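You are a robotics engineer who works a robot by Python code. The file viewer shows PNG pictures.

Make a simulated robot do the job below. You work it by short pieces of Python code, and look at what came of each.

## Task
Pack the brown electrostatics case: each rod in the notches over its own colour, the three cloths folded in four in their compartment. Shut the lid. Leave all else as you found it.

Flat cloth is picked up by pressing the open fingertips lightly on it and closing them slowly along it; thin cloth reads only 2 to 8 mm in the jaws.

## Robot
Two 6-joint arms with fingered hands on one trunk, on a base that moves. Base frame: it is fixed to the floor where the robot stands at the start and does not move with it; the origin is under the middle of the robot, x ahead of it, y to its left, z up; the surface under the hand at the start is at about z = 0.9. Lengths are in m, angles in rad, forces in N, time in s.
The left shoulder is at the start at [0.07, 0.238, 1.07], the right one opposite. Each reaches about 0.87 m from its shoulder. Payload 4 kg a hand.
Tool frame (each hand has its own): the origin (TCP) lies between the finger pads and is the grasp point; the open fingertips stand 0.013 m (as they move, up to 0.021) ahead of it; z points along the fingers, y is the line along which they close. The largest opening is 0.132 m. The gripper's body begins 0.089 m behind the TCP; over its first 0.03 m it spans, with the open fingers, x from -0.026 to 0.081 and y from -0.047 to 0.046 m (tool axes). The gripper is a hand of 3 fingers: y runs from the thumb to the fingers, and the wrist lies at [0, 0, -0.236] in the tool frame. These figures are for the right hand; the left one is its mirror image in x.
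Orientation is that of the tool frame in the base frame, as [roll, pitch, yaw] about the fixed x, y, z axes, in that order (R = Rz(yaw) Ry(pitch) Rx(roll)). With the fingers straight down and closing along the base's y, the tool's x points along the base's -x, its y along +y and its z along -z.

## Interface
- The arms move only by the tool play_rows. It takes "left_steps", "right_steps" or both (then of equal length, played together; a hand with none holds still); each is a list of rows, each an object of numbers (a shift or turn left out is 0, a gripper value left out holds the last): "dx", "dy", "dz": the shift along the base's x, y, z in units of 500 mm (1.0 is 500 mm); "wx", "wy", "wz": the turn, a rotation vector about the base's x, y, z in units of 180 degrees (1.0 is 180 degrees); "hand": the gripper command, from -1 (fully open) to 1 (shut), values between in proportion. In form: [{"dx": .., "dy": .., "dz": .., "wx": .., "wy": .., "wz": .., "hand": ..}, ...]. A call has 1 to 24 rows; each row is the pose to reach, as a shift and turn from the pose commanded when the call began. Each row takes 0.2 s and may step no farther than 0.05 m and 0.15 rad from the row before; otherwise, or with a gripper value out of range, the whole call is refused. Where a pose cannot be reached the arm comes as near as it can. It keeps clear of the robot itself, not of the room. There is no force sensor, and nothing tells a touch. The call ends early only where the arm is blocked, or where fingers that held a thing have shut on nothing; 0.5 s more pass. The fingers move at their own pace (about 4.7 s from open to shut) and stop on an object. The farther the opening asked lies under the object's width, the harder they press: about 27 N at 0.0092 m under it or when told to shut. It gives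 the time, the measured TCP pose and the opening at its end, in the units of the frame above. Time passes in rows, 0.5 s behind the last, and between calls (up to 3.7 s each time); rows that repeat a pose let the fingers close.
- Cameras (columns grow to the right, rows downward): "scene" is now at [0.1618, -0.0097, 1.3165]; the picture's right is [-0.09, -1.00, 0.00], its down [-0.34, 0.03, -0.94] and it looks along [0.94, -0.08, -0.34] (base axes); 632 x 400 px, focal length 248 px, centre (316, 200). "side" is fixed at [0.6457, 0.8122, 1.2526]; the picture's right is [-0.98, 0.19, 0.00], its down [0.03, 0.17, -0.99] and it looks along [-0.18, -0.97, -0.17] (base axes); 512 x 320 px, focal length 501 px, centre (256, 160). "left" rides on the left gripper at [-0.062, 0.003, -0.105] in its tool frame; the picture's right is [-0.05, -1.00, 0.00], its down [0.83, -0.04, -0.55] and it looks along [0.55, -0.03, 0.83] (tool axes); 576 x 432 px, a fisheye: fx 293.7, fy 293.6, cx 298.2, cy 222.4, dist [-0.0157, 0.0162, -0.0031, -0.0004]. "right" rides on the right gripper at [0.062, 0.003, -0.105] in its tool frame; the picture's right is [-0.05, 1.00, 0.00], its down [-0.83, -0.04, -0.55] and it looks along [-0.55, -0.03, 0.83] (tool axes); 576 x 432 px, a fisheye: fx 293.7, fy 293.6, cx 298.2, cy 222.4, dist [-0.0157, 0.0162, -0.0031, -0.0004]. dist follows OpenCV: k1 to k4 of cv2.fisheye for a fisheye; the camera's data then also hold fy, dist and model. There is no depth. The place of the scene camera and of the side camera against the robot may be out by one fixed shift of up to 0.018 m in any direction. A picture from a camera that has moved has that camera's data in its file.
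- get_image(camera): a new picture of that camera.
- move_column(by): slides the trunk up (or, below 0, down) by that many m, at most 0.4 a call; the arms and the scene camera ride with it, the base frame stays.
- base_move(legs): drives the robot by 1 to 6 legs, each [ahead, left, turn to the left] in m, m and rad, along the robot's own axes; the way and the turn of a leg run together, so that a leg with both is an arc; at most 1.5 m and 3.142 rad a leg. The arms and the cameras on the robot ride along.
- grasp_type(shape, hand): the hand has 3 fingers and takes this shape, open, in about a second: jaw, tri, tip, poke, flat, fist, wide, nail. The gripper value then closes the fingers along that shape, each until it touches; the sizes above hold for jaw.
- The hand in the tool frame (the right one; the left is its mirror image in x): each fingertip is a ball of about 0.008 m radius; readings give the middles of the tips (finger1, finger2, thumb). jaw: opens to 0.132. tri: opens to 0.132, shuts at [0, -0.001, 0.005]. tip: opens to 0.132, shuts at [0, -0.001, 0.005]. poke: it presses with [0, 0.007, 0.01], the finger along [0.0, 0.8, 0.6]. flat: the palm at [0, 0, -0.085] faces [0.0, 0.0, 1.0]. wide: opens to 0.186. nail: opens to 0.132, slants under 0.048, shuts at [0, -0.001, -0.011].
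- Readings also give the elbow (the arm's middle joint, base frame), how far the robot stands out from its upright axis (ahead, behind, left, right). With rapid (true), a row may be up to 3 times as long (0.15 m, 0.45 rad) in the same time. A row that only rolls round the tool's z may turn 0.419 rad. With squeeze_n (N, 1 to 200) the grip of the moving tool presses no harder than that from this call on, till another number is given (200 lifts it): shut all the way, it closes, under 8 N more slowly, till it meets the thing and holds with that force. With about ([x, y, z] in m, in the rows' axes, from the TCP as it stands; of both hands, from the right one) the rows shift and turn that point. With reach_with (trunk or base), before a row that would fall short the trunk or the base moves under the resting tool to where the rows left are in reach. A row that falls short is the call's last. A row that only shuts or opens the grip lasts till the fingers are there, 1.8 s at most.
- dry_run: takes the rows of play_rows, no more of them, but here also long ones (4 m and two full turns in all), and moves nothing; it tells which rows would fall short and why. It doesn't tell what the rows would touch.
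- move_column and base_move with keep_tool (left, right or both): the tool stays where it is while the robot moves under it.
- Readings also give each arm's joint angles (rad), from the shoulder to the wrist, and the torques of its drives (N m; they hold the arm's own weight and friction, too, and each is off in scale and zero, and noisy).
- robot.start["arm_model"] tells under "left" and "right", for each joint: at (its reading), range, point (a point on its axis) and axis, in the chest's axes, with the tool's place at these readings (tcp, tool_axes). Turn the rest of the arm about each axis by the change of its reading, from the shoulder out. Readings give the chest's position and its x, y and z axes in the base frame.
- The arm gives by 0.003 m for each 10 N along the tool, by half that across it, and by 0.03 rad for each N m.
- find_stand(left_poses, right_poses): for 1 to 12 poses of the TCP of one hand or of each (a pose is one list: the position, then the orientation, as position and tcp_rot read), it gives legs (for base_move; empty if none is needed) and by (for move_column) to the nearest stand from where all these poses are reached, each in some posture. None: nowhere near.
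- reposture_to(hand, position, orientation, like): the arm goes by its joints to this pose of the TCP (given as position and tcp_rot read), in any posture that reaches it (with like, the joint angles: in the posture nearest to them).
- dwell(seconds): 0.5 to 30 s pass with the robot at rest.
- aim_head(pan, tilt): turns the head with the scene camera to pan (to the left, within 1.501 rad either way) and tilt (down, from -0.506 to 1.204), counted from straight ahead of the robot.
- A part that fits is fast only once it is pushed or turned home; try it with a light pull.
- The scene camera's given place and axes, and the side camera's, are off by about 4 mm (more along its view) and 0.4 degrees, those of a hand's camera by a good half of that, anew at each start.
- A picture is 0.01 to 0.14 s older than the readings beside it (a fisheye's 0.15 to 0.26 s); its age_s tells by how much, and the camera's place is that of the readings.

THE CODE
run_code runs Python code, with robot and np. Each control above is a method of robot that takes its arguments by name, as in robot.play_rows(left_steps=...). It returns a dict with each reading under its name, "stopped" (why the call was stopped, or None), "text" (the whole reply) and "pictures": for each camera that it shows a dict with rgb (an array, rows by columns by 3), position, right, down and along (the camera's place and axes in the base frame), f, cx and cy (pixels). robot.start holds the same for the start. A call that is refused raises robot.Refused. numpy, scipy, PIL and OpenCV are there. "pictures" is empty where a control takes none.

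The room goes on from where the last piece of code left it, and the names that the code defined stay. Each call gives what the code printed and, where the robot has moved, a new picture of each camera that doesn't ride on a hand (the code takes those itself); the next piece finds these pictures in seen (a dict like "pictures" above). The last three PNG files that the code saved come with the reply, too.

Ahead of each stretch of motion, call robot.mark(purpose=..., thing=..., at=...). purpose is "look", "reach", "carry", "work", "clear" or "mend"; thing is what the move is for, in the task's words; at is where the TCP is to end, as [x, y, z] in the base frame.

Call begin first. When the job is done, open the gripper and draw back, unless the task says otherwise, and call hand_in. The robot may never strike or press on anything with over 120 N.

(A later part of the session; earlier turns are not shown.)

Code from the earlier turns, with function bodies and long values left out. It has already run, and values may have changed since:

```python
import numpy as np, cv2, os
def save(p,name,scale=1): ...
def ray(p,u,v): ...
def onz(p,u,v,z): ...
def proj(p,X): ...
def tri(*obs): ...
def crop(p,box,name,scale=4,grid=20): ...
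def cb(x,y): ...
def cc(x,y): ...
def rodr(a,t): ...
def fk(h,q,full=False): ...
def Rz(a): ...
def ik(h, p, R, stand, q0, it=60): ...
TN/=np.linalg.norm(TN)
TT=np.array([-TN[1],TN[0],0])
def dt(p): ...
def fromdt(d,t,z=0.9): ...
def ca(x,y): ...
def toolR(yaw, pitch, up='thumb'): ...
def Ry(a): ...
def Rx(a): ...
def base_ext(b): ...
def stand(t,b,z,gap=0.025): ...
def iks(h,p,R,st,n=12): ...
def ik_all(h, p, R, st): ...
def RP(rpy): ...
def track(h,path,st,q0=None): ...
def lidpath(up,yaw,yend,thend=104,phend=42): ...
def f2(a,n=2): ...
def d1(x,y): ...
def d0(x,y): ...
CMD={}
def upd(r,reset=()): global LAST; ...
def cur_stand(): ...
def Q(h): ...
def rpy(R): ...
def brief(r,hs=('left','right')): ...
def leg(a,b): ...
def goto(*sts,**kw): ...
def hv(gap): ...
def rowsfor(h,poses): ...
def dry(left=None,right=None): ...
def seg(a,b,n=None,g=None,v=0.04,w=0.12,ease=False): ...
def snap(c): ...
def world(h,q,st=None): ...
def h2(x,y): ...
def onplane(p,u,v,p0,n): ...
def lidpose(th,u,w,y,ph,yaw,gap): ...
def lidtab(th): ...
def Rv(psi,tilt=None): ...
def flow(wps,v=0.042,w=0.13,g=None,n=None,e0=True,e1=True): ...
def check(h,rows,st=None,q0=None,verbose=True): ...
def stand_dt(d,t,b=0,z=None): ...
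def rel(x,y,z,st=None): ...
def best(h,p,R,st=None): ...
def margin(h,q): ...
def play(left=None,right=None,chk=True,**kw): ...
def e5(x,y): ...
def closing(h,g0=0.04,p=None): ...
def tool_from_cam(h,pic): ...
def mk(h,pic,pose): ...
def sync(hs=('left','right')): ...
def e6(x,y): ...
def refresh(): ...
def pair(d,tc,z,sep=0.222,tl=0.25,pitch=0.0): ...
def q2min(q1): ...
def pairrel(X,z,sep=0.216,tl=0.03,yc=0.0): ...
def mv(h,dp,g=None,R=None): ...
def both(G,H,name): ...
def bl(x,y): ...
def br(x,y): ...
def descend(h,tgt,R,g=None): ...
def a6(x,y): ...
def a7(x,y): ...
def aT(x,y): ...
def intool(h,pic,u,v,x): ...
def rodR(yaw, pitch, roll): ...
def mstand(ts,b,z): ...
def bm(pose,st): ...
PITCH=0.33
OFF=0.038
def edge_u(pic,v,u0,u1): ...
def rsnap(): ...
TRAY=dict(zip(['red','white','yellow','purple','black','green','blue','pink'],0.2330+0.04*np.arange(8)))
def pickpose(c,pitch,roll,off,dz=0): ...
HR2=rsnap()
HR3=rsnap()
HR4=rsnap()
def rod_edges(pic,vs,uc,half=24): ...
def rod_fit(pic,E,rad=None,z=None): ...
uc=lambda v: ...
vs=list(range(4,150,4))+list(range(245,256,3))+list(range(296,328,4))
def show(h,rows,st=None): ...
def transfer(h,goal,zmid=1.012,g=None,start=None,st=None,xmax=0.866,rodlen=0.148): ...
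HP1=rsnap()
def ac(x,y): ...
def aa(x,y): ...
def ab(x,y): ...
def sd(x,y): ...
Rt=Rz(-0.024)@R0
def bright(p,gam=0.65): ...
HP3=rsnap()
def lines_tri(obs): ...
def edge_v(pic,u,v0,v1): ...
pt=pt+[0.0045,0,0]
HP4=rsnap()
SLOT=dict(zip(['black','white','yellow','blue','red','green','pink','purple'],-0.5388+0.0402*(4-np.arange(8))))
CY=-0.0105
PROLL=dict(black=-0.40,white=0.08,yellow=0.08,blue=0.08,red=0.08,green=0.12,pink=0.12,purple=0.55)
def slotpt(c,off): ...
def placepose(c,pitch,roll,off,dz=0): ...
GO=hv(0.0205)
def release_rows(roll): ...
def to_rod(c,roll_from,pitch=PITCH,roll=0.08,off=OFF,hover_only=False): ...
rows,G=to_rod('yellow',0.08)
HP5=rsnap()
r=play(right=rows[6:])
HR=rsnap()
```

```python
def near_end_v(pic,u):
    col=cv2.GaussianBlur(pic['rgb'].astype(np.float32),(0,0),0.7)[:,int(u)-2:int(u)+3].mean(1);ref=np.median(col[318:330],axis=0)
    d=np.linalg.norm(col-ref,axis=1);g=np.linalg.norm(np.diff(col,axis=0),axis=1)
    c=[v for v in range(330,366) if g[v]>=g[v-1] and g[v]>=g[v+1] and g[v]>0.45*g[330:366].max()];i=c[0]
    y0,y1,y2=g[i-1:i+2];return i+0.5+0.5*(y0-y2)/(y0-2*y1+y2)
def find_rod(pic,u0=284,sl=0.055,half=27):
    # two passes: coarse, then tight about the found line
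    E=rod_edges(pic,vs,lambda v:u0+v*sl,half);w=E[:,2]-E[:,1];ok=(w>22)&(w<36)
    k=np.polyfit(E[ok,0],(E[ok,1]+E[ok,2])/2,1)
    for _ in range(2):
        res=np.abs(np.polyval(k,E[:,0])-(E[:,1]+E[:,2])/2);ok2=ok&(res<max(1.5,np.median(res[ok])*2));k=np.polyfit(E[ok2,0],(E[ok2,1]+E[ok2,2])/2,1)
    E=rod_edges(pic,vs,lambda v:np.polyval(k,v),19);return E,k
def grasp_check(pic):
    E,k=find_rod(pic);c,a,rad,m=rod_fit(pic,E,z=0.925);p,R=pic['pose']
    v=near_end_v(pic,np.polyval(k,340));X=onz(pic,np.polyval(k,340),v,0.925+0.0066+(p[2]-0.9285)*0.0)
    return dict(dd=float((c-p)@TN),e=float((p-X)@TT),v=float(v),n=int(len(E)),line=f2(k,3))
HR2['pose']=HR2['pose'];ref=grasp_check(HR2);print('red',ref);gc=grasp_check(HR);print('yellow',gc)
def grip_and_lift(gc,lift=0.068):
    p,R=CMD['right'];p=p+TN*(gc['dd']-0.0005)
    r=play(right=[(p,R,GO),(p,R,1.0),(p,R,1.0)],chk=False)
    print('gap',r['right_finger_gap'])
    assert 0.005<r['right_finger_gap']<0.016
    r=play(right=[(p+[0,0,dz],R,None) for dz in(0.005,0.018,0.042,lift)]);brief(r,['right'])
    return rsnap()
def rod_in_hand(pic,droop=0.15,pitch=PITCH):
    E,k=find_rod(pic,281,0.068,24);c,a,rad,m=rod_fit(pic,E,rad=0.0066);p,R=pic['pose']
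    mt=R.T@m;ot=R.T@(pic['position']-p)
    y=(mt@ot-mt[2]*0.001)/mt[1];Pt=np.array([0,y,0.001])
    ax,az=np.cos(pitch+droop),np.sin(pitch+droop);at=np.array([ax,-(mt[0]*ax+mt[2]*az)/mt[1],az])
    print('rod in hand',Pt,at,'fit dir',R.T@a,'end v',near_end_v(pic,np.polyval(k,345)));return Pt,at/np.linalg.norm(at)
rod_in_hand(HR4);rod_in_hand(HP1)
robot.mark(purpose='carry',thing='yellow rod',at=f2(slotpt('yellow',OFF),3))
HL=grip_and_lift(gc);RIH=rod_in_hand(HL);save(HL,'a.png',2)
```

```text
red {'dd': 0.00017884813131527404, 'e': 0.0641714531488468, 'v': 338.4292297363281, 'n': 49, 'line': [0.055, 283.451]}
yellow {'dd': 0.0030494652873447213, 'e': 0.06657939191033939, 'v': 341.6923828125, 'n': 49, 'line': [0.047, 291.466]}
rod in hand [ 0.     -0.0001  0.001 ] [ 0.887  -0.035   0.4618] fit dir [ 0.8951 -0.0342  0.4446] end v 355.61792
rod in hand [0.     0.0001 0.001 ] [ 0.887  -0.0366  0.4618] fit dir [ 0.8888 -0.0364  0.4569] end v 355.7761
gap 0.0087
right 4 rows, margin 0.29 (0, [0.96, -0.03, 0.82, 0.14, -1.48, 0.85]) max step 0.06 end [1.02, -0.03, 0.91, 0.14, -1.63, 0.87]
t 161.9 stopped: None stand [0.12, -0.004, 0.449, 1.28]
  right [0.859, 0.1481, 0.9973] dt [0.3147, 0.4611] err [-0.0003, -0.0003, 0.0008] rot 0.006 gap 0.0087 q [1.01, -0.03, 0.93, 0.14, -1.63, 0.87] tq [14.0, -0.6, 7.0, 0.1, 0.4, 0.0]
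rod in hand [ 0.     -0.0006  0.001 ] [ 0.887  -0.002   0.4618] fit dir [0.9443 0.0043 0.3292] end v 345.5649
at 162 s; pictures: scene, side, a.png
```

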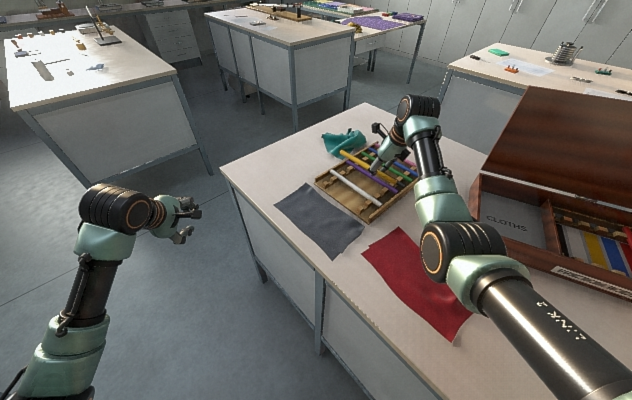

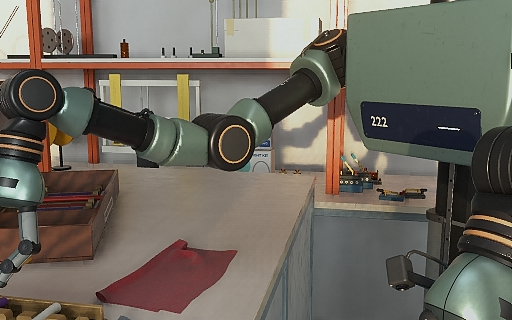

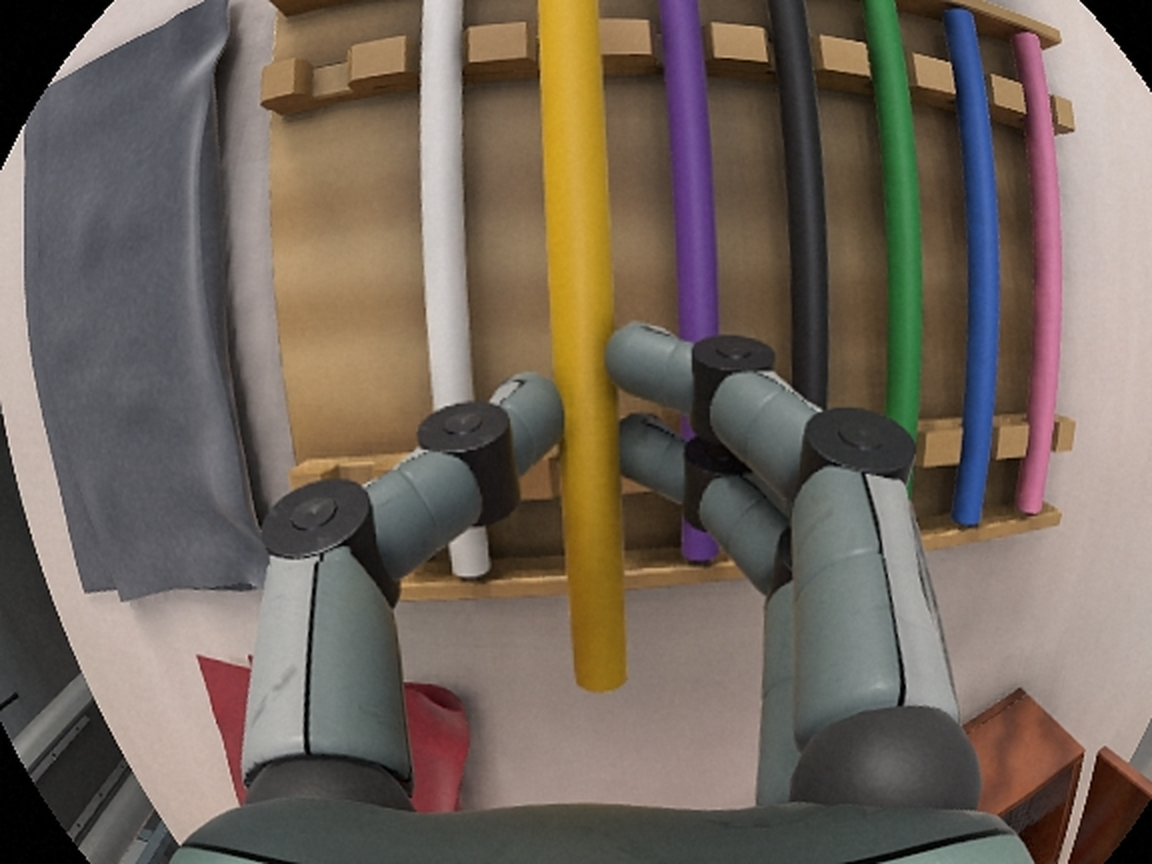

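```python
def rod_in_hand(pic):
    E,k=find_rod(pic,283,0.06,24);c,a,rad,m=rod_fit(pic,E,rad=0.0066);p,R=pic['pose']
    mt=R.T@m;ot=R.T@(pic['position']-p);at=R.T@a
    y=(mt@ot-mt[2]*0.001)/mt[1];Pt=np.array([0,y,0.001])
    up=np.cross(at,mt);up*=-np.sign(up[2]);up/=np.linalg.norm(up)
    u=np.polyval(k,345);v=near_end_v(pic,u);d=R.T@ray(pic,u,v);X=ot+d*((Pt+0.0066*up-ot)@up)/(d@up);e=float((Pt-X)@at)
    print('rod in hand y %.4f pitch %.3f yaw %.3f end v %.1f e %.4f depth %.4f'%(y,np.arctan2(at[2],at[0]),at[1],v,e,(R.T@(c-p)-Pt)@up));return Pt,at,e
for p_ in(HR3,HR4,HP1,HP3,HP4): x=rod_in_hand(p_)
p,R=HP4['pose'];print('seated near end',p+R@(x[0]-x[2]*x[1]),R@x[1])
RIH=rod_in_hand(HL)
```

```text
rod in hand y -0.0005 pitch 0.395 yaw -0.010 end v 344.5 e 0.0638 depth 0.0002
rod in hand y -0.0001 pitch 0.461 yaw -0.034 end v 355.6 e 0.0678 depth -0.0011
rod in hand y 0.0001 pitch 0.475 yaw -0.036 end v 355.8 e 0.0674 depth 0.0043
rod in hand y -0.0001 pitch 0.394 yaw -0.020 end v 353.9 e 0.0695 depth 0.0027
rod in hand y -0.0001 pitch 0.361 yaw -0.017 end v 350.5 e 0.0690 depth 0.0014
seated near end [ 0.7938 -0.5379  0.9269] [ 0.9998 -0.0148  0.0122]
rod in hand y -0.0006 pitch 0.335 yaw 0.004 end v 345.6 e 0.0669 depth -0.0030
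at 162 s; pictures: none, as the robot has not moved
```

```python
def place_pose(c,RIH,roll,off=OFF,maxpitch=0.39,dy=0.0,dz=0.0):
    Pt,at,e=RIH;rel_=np.arctan2(at[2],at[0]);pitch=min(rel_,maxpitch);yaw=CY
    for _ in range(3):
        R,a=rodR(yaw,pitch,roll);w=R@at;yaw+=CY-np.arctan2(w[1],w[0])
    R,a=rodR(yaw,pitch,roll);droop=rel_-pitch
    tgt=slotpt(c,off)+[-0.0002,dy,-0.0015+dz]
    p=tgt-R@np.array([0,Pt[1],0.003 if droop<0.03 else 0.001]);return (p,R)
def carry_rows(Pp,start=None,st=None):
    rows=transfer('right',(Pp[0]+[0,0,0.06],Pp[1]),start=start,st=st)
    return rows+[(Pp[0]+[0,0,dz],Pp[1],None) for dz in(0.042,0.025,0.013,0.005,0.001,0)]
Pp=place_pose('yellow',RIH,0.08);print(Pp[0])
r=play(right=carry_rows(Pp));brief(r,['right'])
HP=rsnap();save(bright(HP),'a.png',2);crop(snap('side'),(0,150,160,240),'b.png',7)
```

```text
[ 0.8617 -0.4584  0.9299]
right 21 rows, margin 0.27 (6, [0.8, 0.51, 1.25, 0.46, -1.74, 1.17]) max step 0.12 end [0.24, 1.14, 1.1, 0.98, -1.27, 1.61]
t 166.8 stopped: None stand [0.12, -0.006, 0.449, 1.28]
  right [0.8617, -0.4587, 0.9297] dt [0.5461, -0.0999] err [0.0, -0.0003, -0.0002] rot 0.007 gap 0.0085 q [0.23, 1.14, 1.12, 0.98, -1.26, 1.62] tq [5.3, 13.4, 3.7, -0.2, 0.2, 0.0]
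at 167 s; pictures: scene, side, a.png, b.png
```

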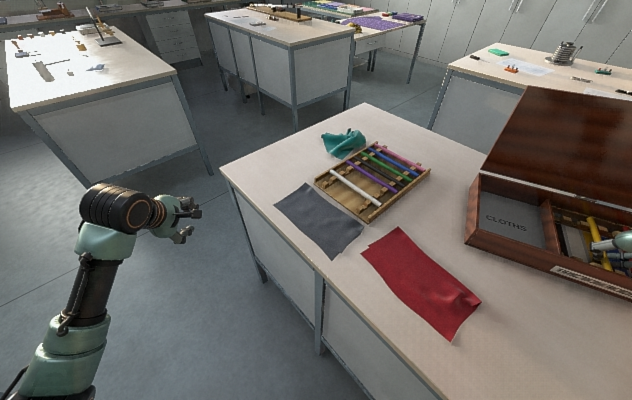

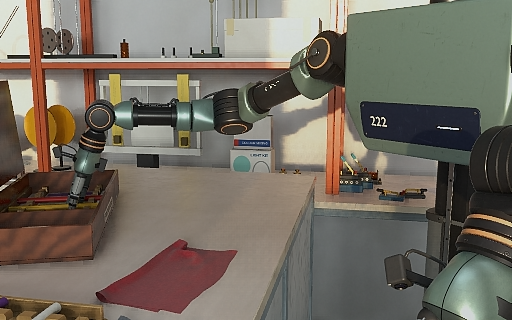

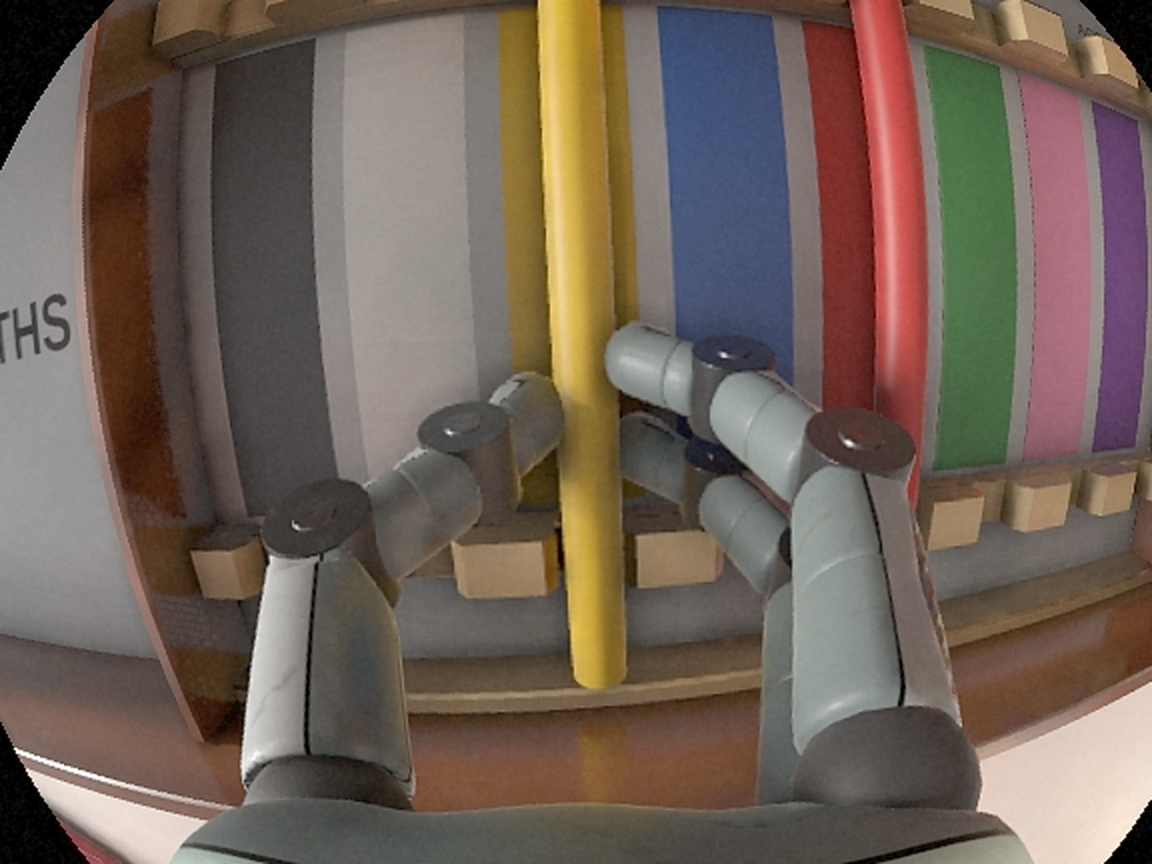

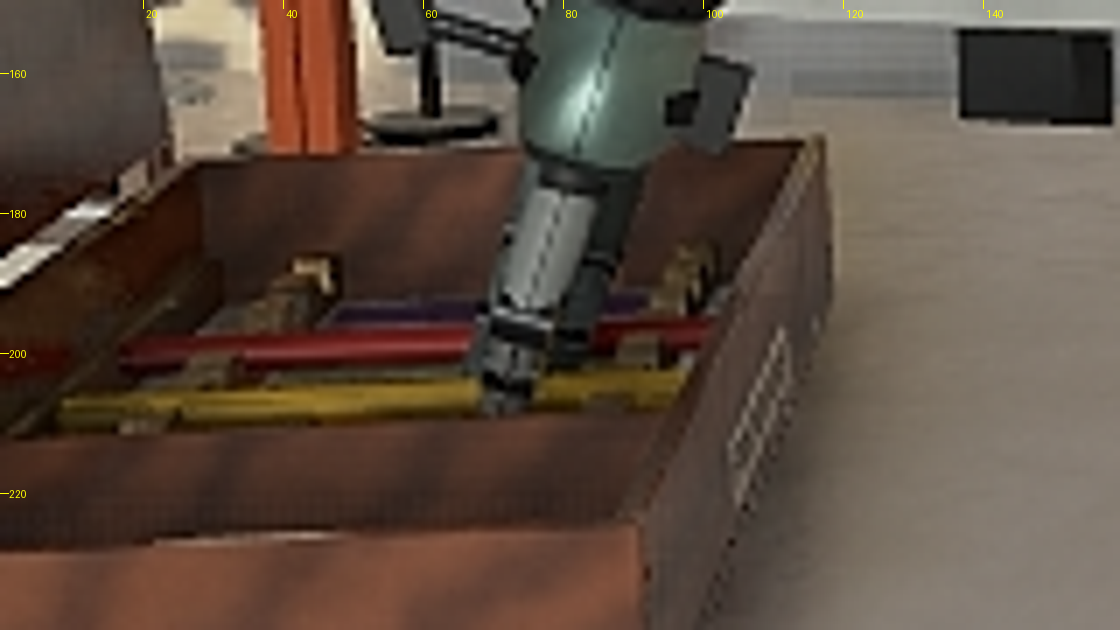

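```python
import inspect
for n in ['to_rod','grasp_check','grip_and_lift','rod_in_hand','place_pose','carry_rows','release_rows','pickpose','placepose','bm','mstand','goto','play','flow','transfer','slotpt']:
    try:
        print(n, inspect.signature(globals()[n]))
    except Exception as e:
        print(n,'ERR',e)
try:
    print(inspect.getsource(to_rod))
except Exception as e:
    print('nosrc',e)
S=snap('scene'); save(S,'s.png') if False else None
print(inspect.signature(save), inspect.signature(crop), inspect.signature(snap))
print(PROLL, TRAY, SLOT, GO)
```

```text
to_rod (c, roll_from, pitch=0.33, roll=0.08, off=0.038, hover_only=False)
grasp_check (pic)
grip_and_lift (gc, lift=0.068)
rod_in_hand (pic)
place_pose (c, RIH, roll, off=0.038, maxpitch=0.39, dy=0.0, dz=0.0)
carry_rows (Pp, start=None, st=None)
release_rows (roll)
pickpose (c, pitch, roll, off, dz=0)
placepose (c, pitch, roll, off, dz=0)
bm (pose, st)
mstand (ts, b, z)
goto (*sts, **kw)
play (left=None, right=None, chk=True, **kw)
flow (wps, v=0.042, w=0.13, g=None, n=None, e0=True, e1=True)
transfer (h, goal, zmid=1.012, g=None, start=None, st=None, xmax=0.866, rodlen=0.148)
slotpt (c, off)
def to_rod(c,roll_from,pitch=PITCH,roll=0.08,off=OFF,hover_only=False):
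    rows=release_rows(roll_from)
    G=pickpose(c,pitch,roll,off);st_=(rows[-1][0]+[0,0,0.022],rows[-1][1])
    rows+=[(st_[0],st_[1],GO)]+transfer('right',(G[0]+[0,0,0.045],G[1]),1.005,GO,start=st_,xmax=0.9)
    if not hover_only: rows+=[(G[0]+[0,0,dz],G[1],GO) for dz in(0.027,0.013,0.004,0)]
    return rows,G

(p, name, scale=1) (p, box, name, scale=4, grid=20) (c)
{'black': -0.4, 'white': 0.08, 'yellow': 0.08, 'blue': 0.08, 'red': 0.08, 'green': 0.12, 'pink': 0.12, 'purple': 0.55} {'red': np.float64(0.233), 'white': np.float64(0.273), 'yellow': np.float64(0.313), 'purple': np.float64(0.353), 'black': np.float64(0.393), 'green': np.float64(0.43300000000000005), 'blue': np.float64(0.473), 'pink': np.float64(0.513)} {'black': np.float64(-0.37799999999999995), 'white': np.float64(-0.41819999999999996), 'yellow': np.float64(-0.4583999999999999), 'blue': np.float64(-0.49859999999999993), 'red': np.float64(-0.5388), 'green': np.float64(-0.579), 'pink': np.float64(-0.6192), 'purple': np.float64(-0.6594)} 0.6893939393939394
at 167 s; pictures: none, as the robot has not moved
```

```python
S=snap('scene'); save(S,'s.png',2)
Rr=rsnap(); save(Rr,'r.png',2)
```

```text
at 167 s; pictures: s.png, r.png
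```

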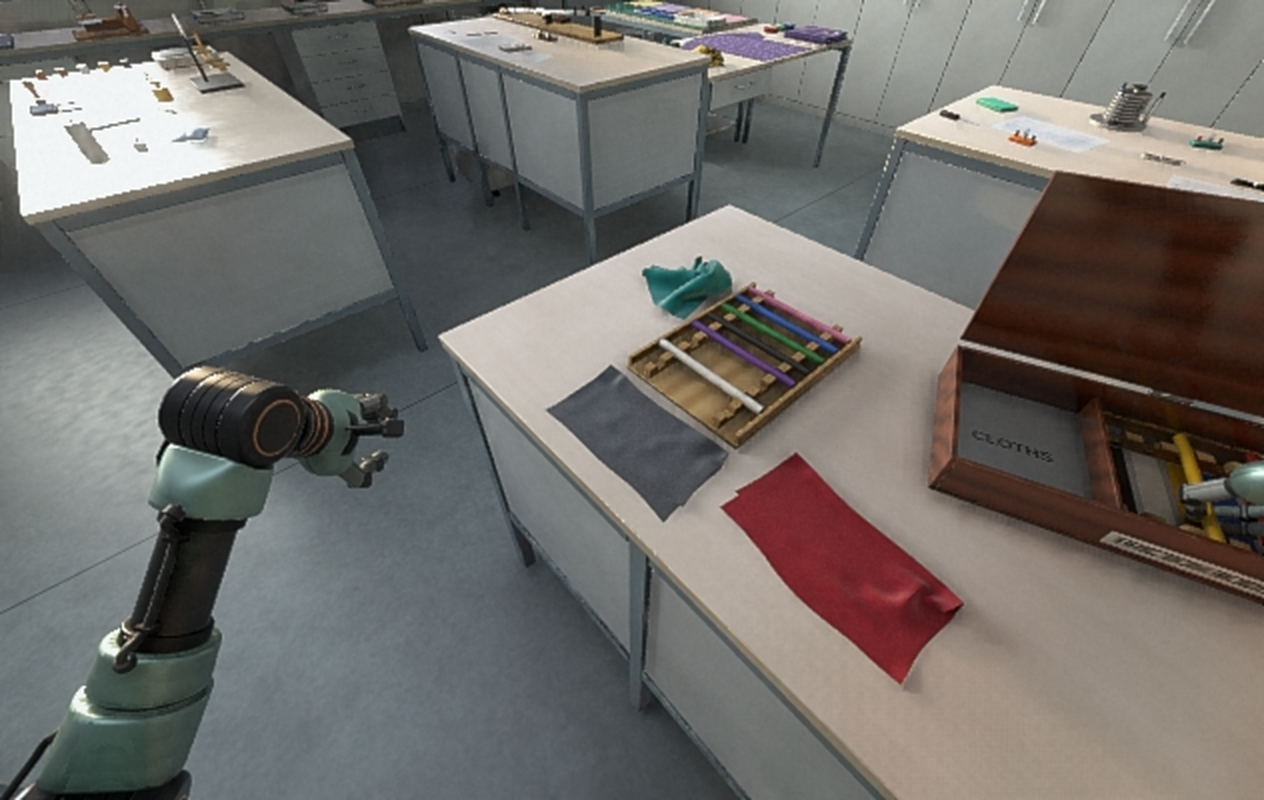

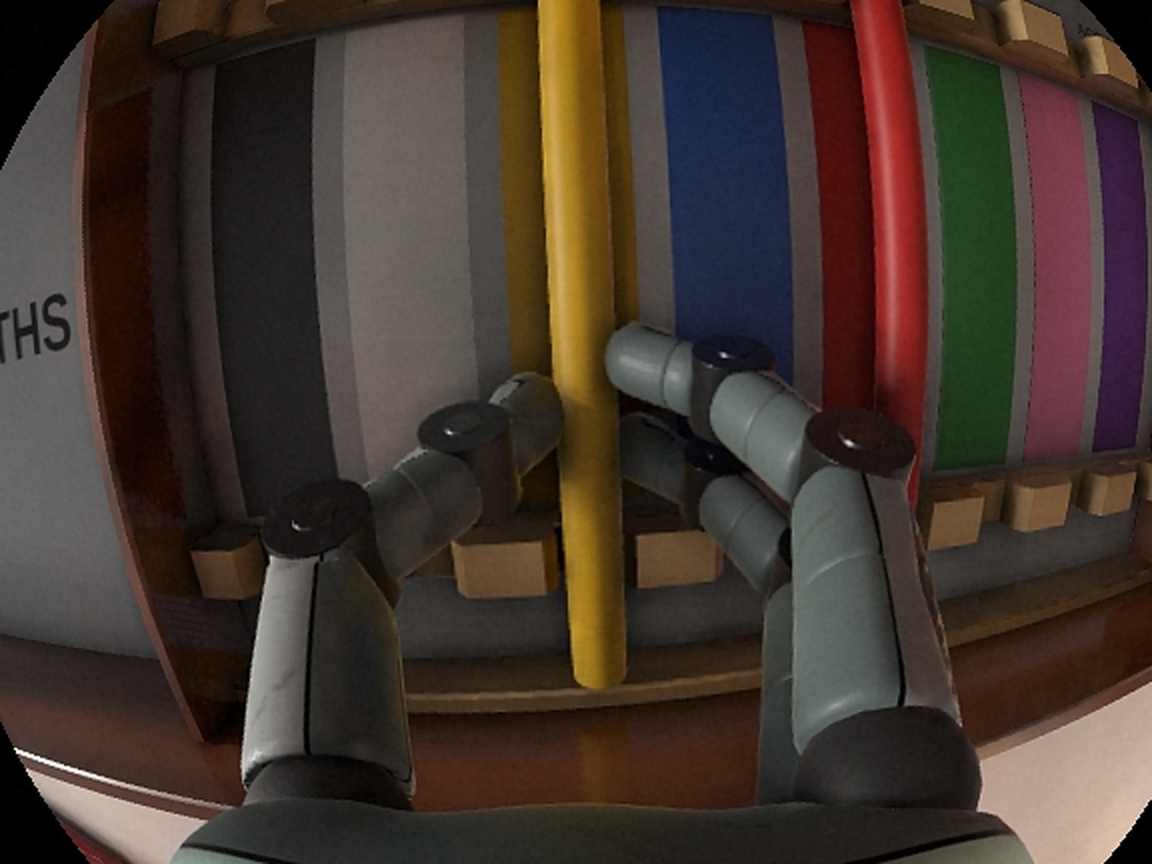

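```python
st=cur_stand()
print(st, bm(pickpose('purple',0.33,0.08,0.038),st), bm(placepose('purple',0.33,0.55,0.038),st), bm(placepose('purple',0.39,0.55,0.038),st), bm(placepose('purple',0.39,0.55,0.038,0.06),st))
rows,G=to_rod('purple',0.08)
print(len(rows))
check('right',rows)
robot.mark(purpose='clear',thing='yellow rod',at=[float(x) for x in rows[5][0]])
r=play(right=rows[:6])
robot.mark(purpose='reach',thing='purple rod',at=[float(x) for x in G[0]])
r=play(right=rows[6:]);brief(r,['right'])
Rr=rsnap();gc=grasp_check(Rr);print(gc);save(Rr,'r.png',2)
```

```text
(0.1197, -0.0064, np.float64(0.44947082279861034), 1.2799) 0.13724709111174882 0.1831444916739015 0.32086297223460075 0.3558198710501286
25
right 25 rows, margin 0.14 (24, [1.15, 0.02, 0.44, 0.18, -1.29, 0.79]) max step 0.14 end [1.15, 0.02, 0.44, 0.18, -1.29, 0.79]
right 6 rows, margin 0.33 (5, [0.28, 1.24, 1.19, 1.05, -1.38, 1.65]) max step 0.04 end [0.28, 1.24, 1.19, 1.05, -1.38, 1.65]
right 19 rows, margin 0.13 (18, [1.15, 0.02, 0.43, 0.18, -1.29, 0.78]) max step 0.14 end [1.15, 0.02, 0.43, 0.18, -1.29, 0.78]
t 174.0 stopped: None stand [0.12, -0.004, 0.449, 1.28]
  right [0.8934, 0.1338, 0.9275] dt [0.352, 0.4608] err [-0.0006, -0.0005, -0.001] rot 0.007 gap 0.0204 q [1.12, 0.02, 0.49, 0.19, -1.32, 0.79] tq [14.4, 0.3, 7.5, 0.4, 0.2, 0.0]
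{'dd': 0.0036832880130763706, 'e': 0.06672103678753327, 'v': 342.9942626953125, 'n': 49, 'line': [0.051, 292.26]}
at 174 s; pictures: scene, side, r.png
```

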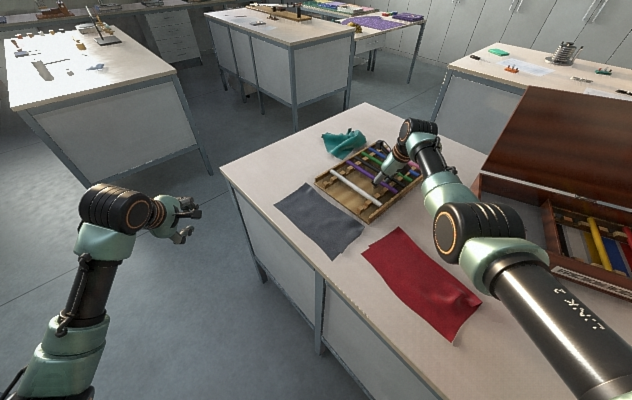

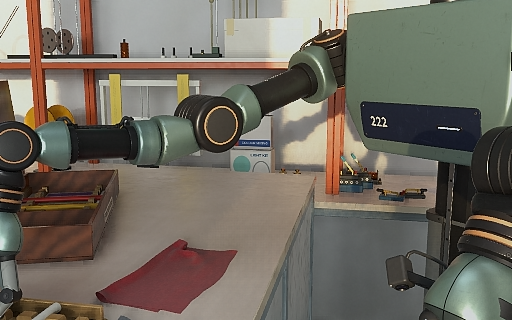

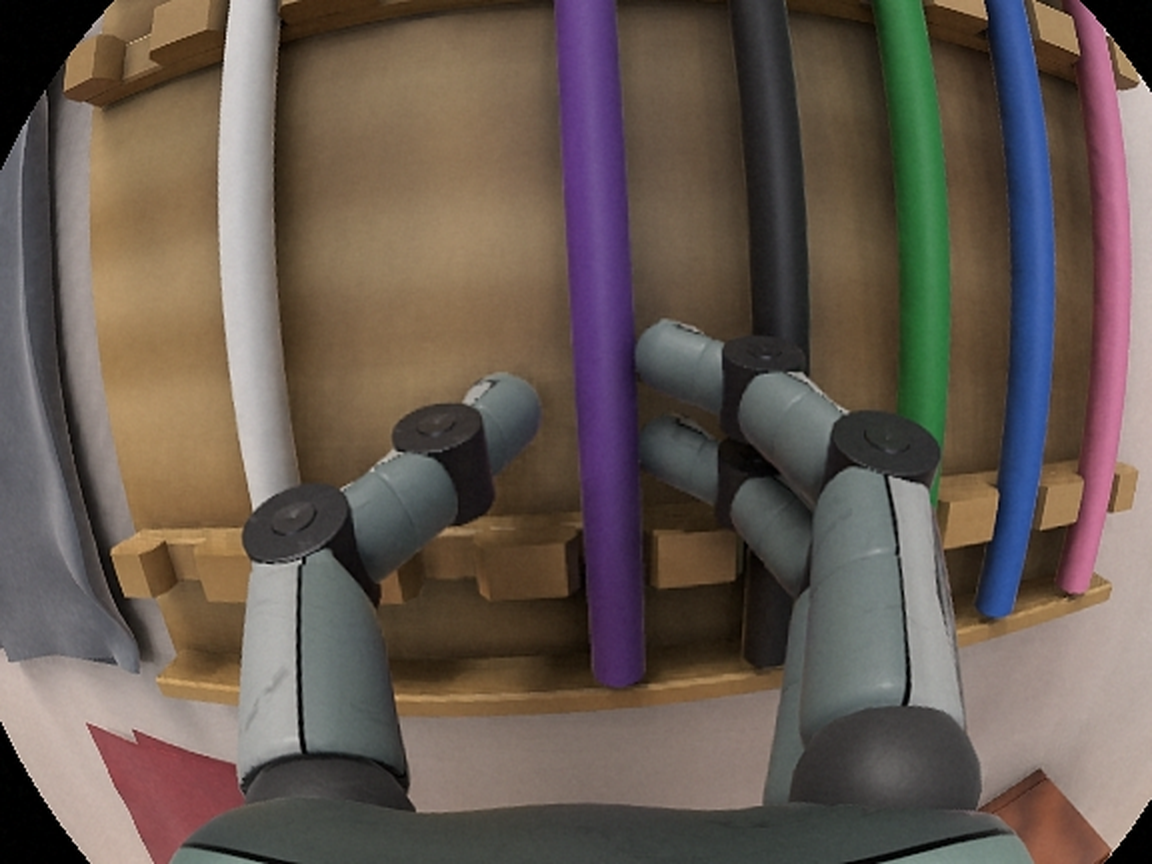

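```python
robot.mark(purpose='carry',thing='purple rod',at=[float(x) for x in slotpt('purple',0.038)])
HL=grip_and_lift(gc);RIH=rod_in_hand(HL);save(HL,'r.png',2)
Pp=place_pose('purple',RIH,0.55,dy=0.002,dz=0.003);print(Pp[0])
rows=carry_rows(Pp);check('right',rows)
for x in rows: print(f2(x[0],3),f2(x[1][:,2],2))
```

```text
gap 0.0087
right 4 rows, margin 0.14 (0, [1.15, 0.02, 0.44, 0.18, -1.31, 0.78]) max step 0.07 end [1.17, 0.02, 0.61, 0.18, -1.49, 0.81]
t 176.9 stopped: None stand [0.12, -0.004, 0.449, 1.28]
  right [0.8962, 0.132, 0.9963] dt [0.3553, 0.4602] err [-0.0008, -0.0011, -0.0002] rot 0.005 gap 0.0085 q [1.16, 0.03, 0.64, 0.18, -1.5, 0.82] tq [14.6, 0.1, 7.9, 0.2, 0.2, 0.0]
rod in hand y -0.0003 pitch 0.375 yaw -0.028 end v 346.2 e 0.0657 depth -0.0023
[ 0.8595 -0.6558  0.9326]
right 25 rows, margin 0.28 (6, [0.8, 0.48, 1.26, 0.3, -1.72, 1.02]) max step 0.18 end [0.46, 1.1, 0.62, 0.5, -0.98, 1.29]
[0.909, 0.114, 0.999] [0.21, 0.26, -0.94]
[0.927, 0.078, 1.003] [0.23, 0.23, -0.95]
[0.937, 0.034, 1.007] [0.26, 0.19, -0.95]
[0.935, -0.011, 1.009] [0.29, 0.15, -0.94]
[0.929, -0.056, 1.011] [0.32, 0.11, -0.94]
[0.922, -0.101, 1.012] [0.34, 0.07, -0.94]
[0.917, -0.146, 1.012] [0.36, 0.03, -0.93]
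[0.911, -0.191, 1.012] [0.37, -0.02, -0.93]
[0.905, -0.235, 1.012] [0.39, -0.06, -0.92]
[0.899, -0.28, 1.012] [0.4, -0.11, -0.91]
[0.894, -0.325, 1.012] [0.4, -0.15, -0.9]
[0.889, -0.37, 1.012] [0.41, -0.2, -0.89]
[0.884, -0.415, 1.012] [0.41, -0.25, -0.88]
[0.88, -0.46, 1.012] [0.4, -0.3, -0.86]
[0.876, -0.505, 1.012] [0.4, -0.35, -0.85]
[0.874, -0.551, 1.01] [0.38, -0.42, -0.83]
[0.87, -0.596, 1.008] [0.36, -0.47, -0.81]
[0.864, -0.635, 1.0] [0.35, -0.49, -0.8]
[0.859, -0.656, 0.993] [0.35, -0.5, -0.79]
[0.859, -0.656, 0.975] [0.35, -0.5, -0.79]
[0.859, -0.656, 0.958] [0.35, -0.5, -0.79]
[0.859, -0.656, 0.946] [0.35, -0.5, -0.79]
[0.859, -0.656, 0.938] [0.35, -0.5, -0.79]
[0.859, -0.656, 0.934] [0.35, -0.5, -0.79]
[0.859, -0.656, 0.933] [0.35, -0.5, -0.79]
at 177 s; pictures: scene, side, r.png
```

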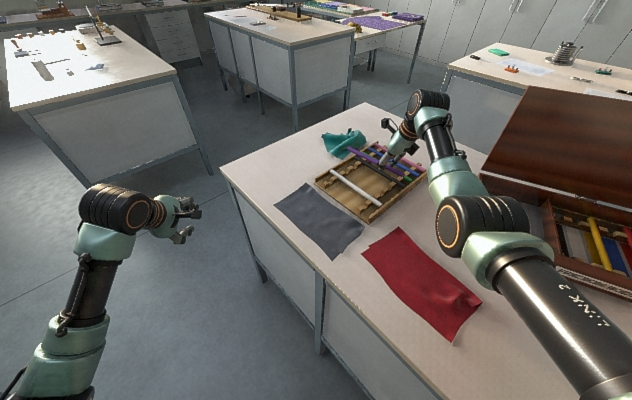

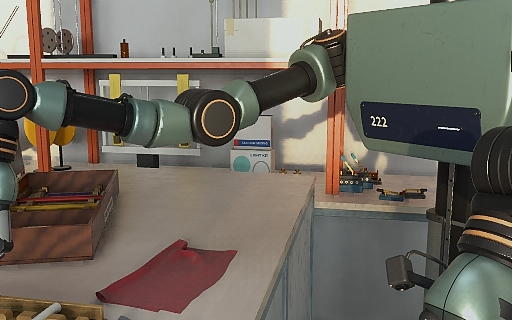

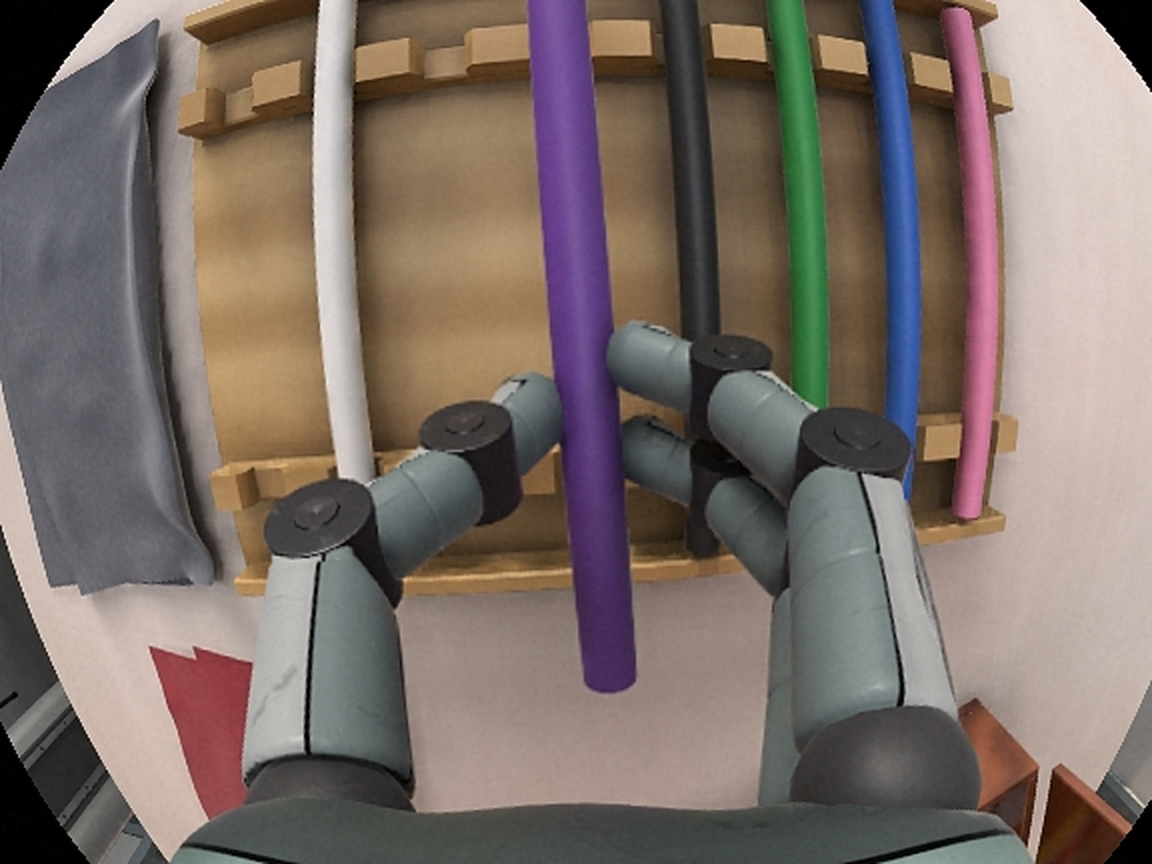

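```python
r=play(right=rows[:-4]);brief(r,['right'])
Rr=rsnap();save(Rr,'r.png',2)
```

```text
right 21 rows, margin 0.28 (6, [0.8, 0.48, 1.26, 0.3, -1.72, 1.02]) max step 0.18 end [0.41, 1.14, 0.7, 0.55, -1.04, 1.31]
t 182.2 stopped: None stand [0.12, -0.007, 0.449, 1.28]
  right [0.859, -0.6561, 0.9577] dt [0.618, -0.2838] err [-0.0005, -0.0003, 0.0001] rot 0.002 gap 0.0083 q [0.39, 1.15, 0.73, 0.56, -1.04, 1.32] tq [5.0, 14.4, 4.3, -0.4, 0.5, 0.0]
at 182 s; pictures: scene, side, r.png
```

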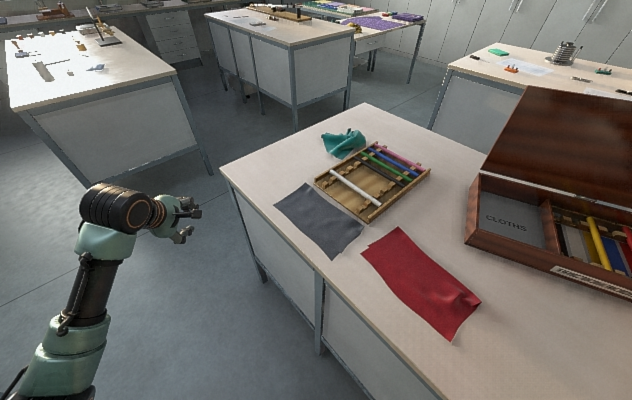

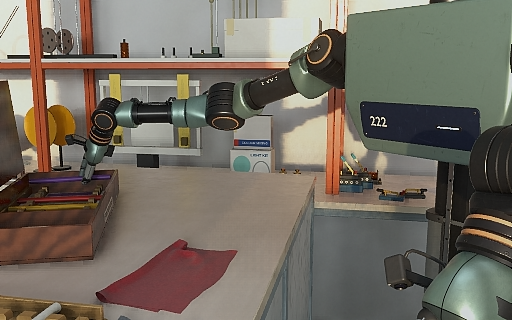

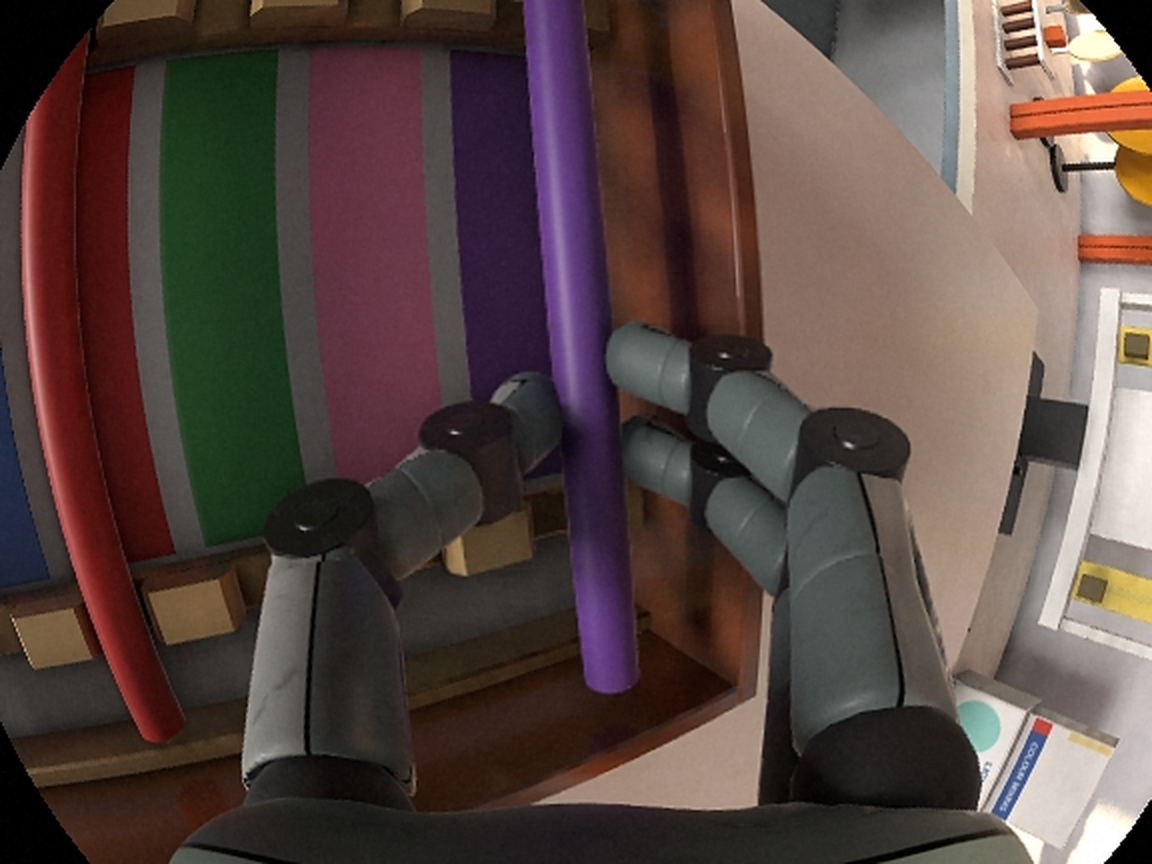

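```python
for nm,(u,v),z in [('pinkL',(310,52),.9095),('pinkR',(422,50),.9095),('purL',(452,54),.9095),('pinkL',(331,440),.9095),('pinkR',(438,390),.9095),('purL',(470,392),.9095),('greenL',(203,543),.9095),('greenR',(300,475),.9095),('wall in top',(735,150),0.967),('wall out top',(748,150),0.967),('wall in top',(752,330),0.967),('stop top near',(520,665),0.93),('redend',(160,740),0.9316),('blockL',(447,572),0.932),('blockR',(530,560),0.932)]:
    print(nm,f2(onz(Rr,u/2,v/2,z),4))
RIH2=rod_in_hand(Rr)
p,R=Rr['pose'];Pt,at,e=RIH2
c=p+R@Pt;a=R@at;print(c,a,c-a*e, c+a*(0.218-e))
```

```text
pinkL [0.9603, -0.6087, 0.9095]
pinkR [0.9607, -0.6402, 0.9095]
purL [0.9598, -0.649, 0.9095]
pinkL [0.8552, -0.6075, 0.9095]
pinkR [0.8633, -0.6381, 0.9095]
purL [0.8614, -0.6471, 0.9095]
greenL [0.8355, -0.5674, 0.9095]
greenR [0.8478, -0.5976, 0.9095]
wall in top [0.9161, -0.6953, 0.967]
wall out top [0.9167, -0.6997, 0.967]
wall in top [0.8738, -0.6961, 0.967]
stop top near [0.787, -0.6435, 0.93]
redend [0.7942, -0.542, 0.9316]
blockL [0.8217, -0.6278, 0.932]
blockR [0.8188, -0.6501, 0.932]
rod in hand y -0.0005 pitch 0.390 yaw -0.036 end v 346.2 e 0.0651 depth -0.0008
[ 0.8595 -0.657   0.9567] [ 0.9994 -0.0121 -0.0317] [ 0.7944 -0.6562  0.9588] [ 1.0123 -0.6588  0.9519]
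at 182 s; pictures: none, as the robot has not moved
```

```python
for k,v in list(globals().items()):
    if isinstance(v,dict) and 'rgb' in v and 'pose' in v:
        print(k,f2(v['pose'][0],4),f2(v['pose'][1][:,2],3))
R2=rsnap();print(R2['pose'][0],R2['position'],Rr['position'])
crop(bright(R2) if False else R2,(190,200,400,380),'c1.png',5,20)
```

```text
HR2 [0.7832, 0.1795, 0.9279] [0.193, 0.267, -0.944]
HR3 [0.7827, 0.179, 0.9274] [0.193, 0.267, -0.944]
HR4 [0.783, 0.1794, 0.993] [0.193, 0.267, -0.944]
HR5 [0.783, 0.1794, 0.993] [0.193, 0.267, -0.944]
HP1 [0.8579, -0.5323, 0.9894] [0.362, -0.082, -0.929]
HPb [0.8579, -0.5323, 0.9894] [0.362, -0.082, -0.929]
HP2 [0.8553, -0.5389, 0.9428] [0.366, -0.084, -0.927]
HP3 [0.8551, -0.5388, 0.9319] [0.365, -0.09, -0.927]
HP4 [0.8624, -0.539, 0.9287] [0.363, -0.089, -0.928]
HP5 [0.8628, -0.5372, 0.9956] [0.362, -0.09, -0.928]
HR [0.8568, 0.1502, 0.9284] [0.191, 0.275, -0.942]
HL [0.8964, 0.1315, 0.9961] [0.188, 0.274, -0.943]
p_ [0.8624, -0.539, 0.9287] [0.363, -0.089, -0.928]
HP [0.8618, -0.4595, 0.9295] [0.331, -0.082, -0.94]
Rr [0.8591, -0.6569, 0.9578] [0.349, -0.499, -0.793]
[ 0.8591 -0.6569  0.9578] [ 0.8804 -0.5987  1.0629] [ 0.8804 -0.5987  1.0629]
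at 182 s; pictures: c1.png
```

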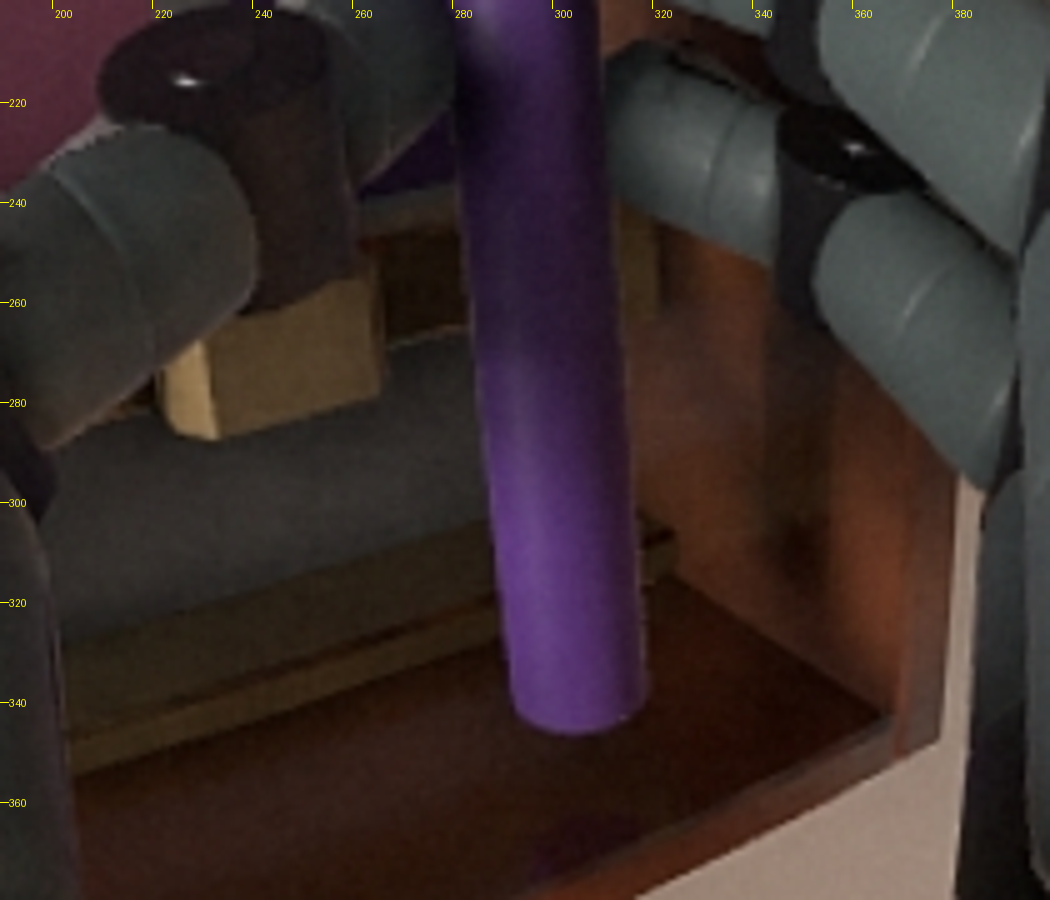

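```python
def strips(pic,xs=(0.87,0.9,0.94),z=0.9095,y0=-0.70,y1=-0.34):
    ys=np.arange(y0,y1,0.0005);ims=[]
    for x in xs:
        row=[]
        for y in ys:
            u,v=proj(pic,np.array([x,y,z]))[:2]
            row.append(pic['rgb'][int(round(v)),int(round(u))] if 0<=u<575 and 0<=v<431 else (0,0,0))
        ims.append(np.repeat(np.array(row,np.uint8)[None],14,0))
    return np.vstack(ims)
from PIL import Image,ImageDraw
ims=[strips(p) for p in(HP1,HP5,HP,Rr)]
im=np.vstack([np.vstack([i,np.full((6,i.shape[1],3),255,np.uint8)]) for i in ims])
im=np.clip(im.astype(float)*1.6,0,255).astype(np.uint8)
I=Image.fromarray(im).resize((im.shape[1]*2,im.shape[0]*3),Image.NEAREST);D=ImageDraw.Draw(I)
for c,y in SLOT.items():
    u=(y+0.70)/0.0005*2;D.line([(u,0),(u,I.size[1])],fill=(0,255,255))
    for s in(-1,1):
        u=(y+s*0.0155+0.70)/0.0005*2
        for k in range(4): D.line([(u,k*144+126),(u,k*144+144)],fill=(255,0,0))
I.save('c1.png')
```

```text
at 182 s; pictures: c1.png
```

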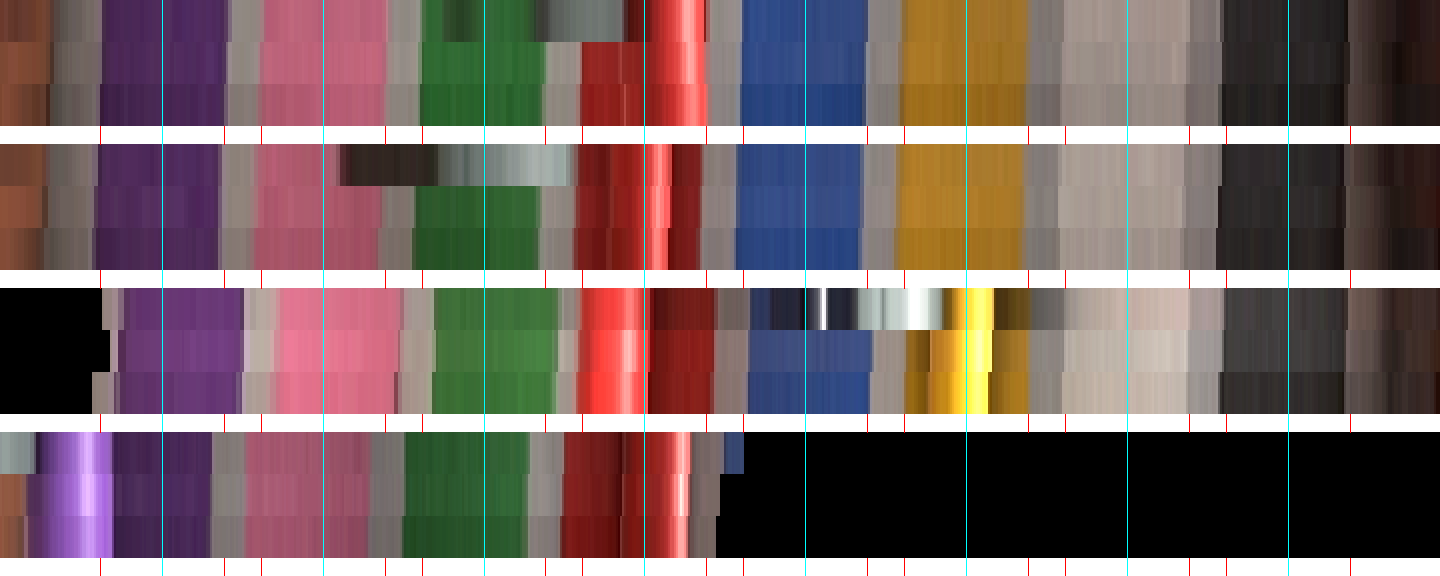

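```python
for z in(0.926,0.93,0.934):
    print(z,[f2(onz(R2,u,v,z)[:2],4) for u,v in[(232.5,287),(265,277.5),(263,255.5),(230.5,264)]])
crop(R2,(0,260,140,400),'c1.png',7,20)
crop(R2,(20,0,320,60),'c2.png',4,20)
```

```text
0.926 [[0.8171, -0.6338], [0.8174, -0.6527], [0.8301, -0.6531], [0.8298, -0.6348]]
0.93 [[0.819, -0.6328], [0.8193, -0.6511], [0.8315, -0.6515], [0.8313, -0.6338]]
0.934 [[0.8208, -0.6318], [0.8211, -0.6495], [0.833, -0.6499], [0.8328, -0.6327]]
at 182 s; pictures: c1.png, c2.png
```

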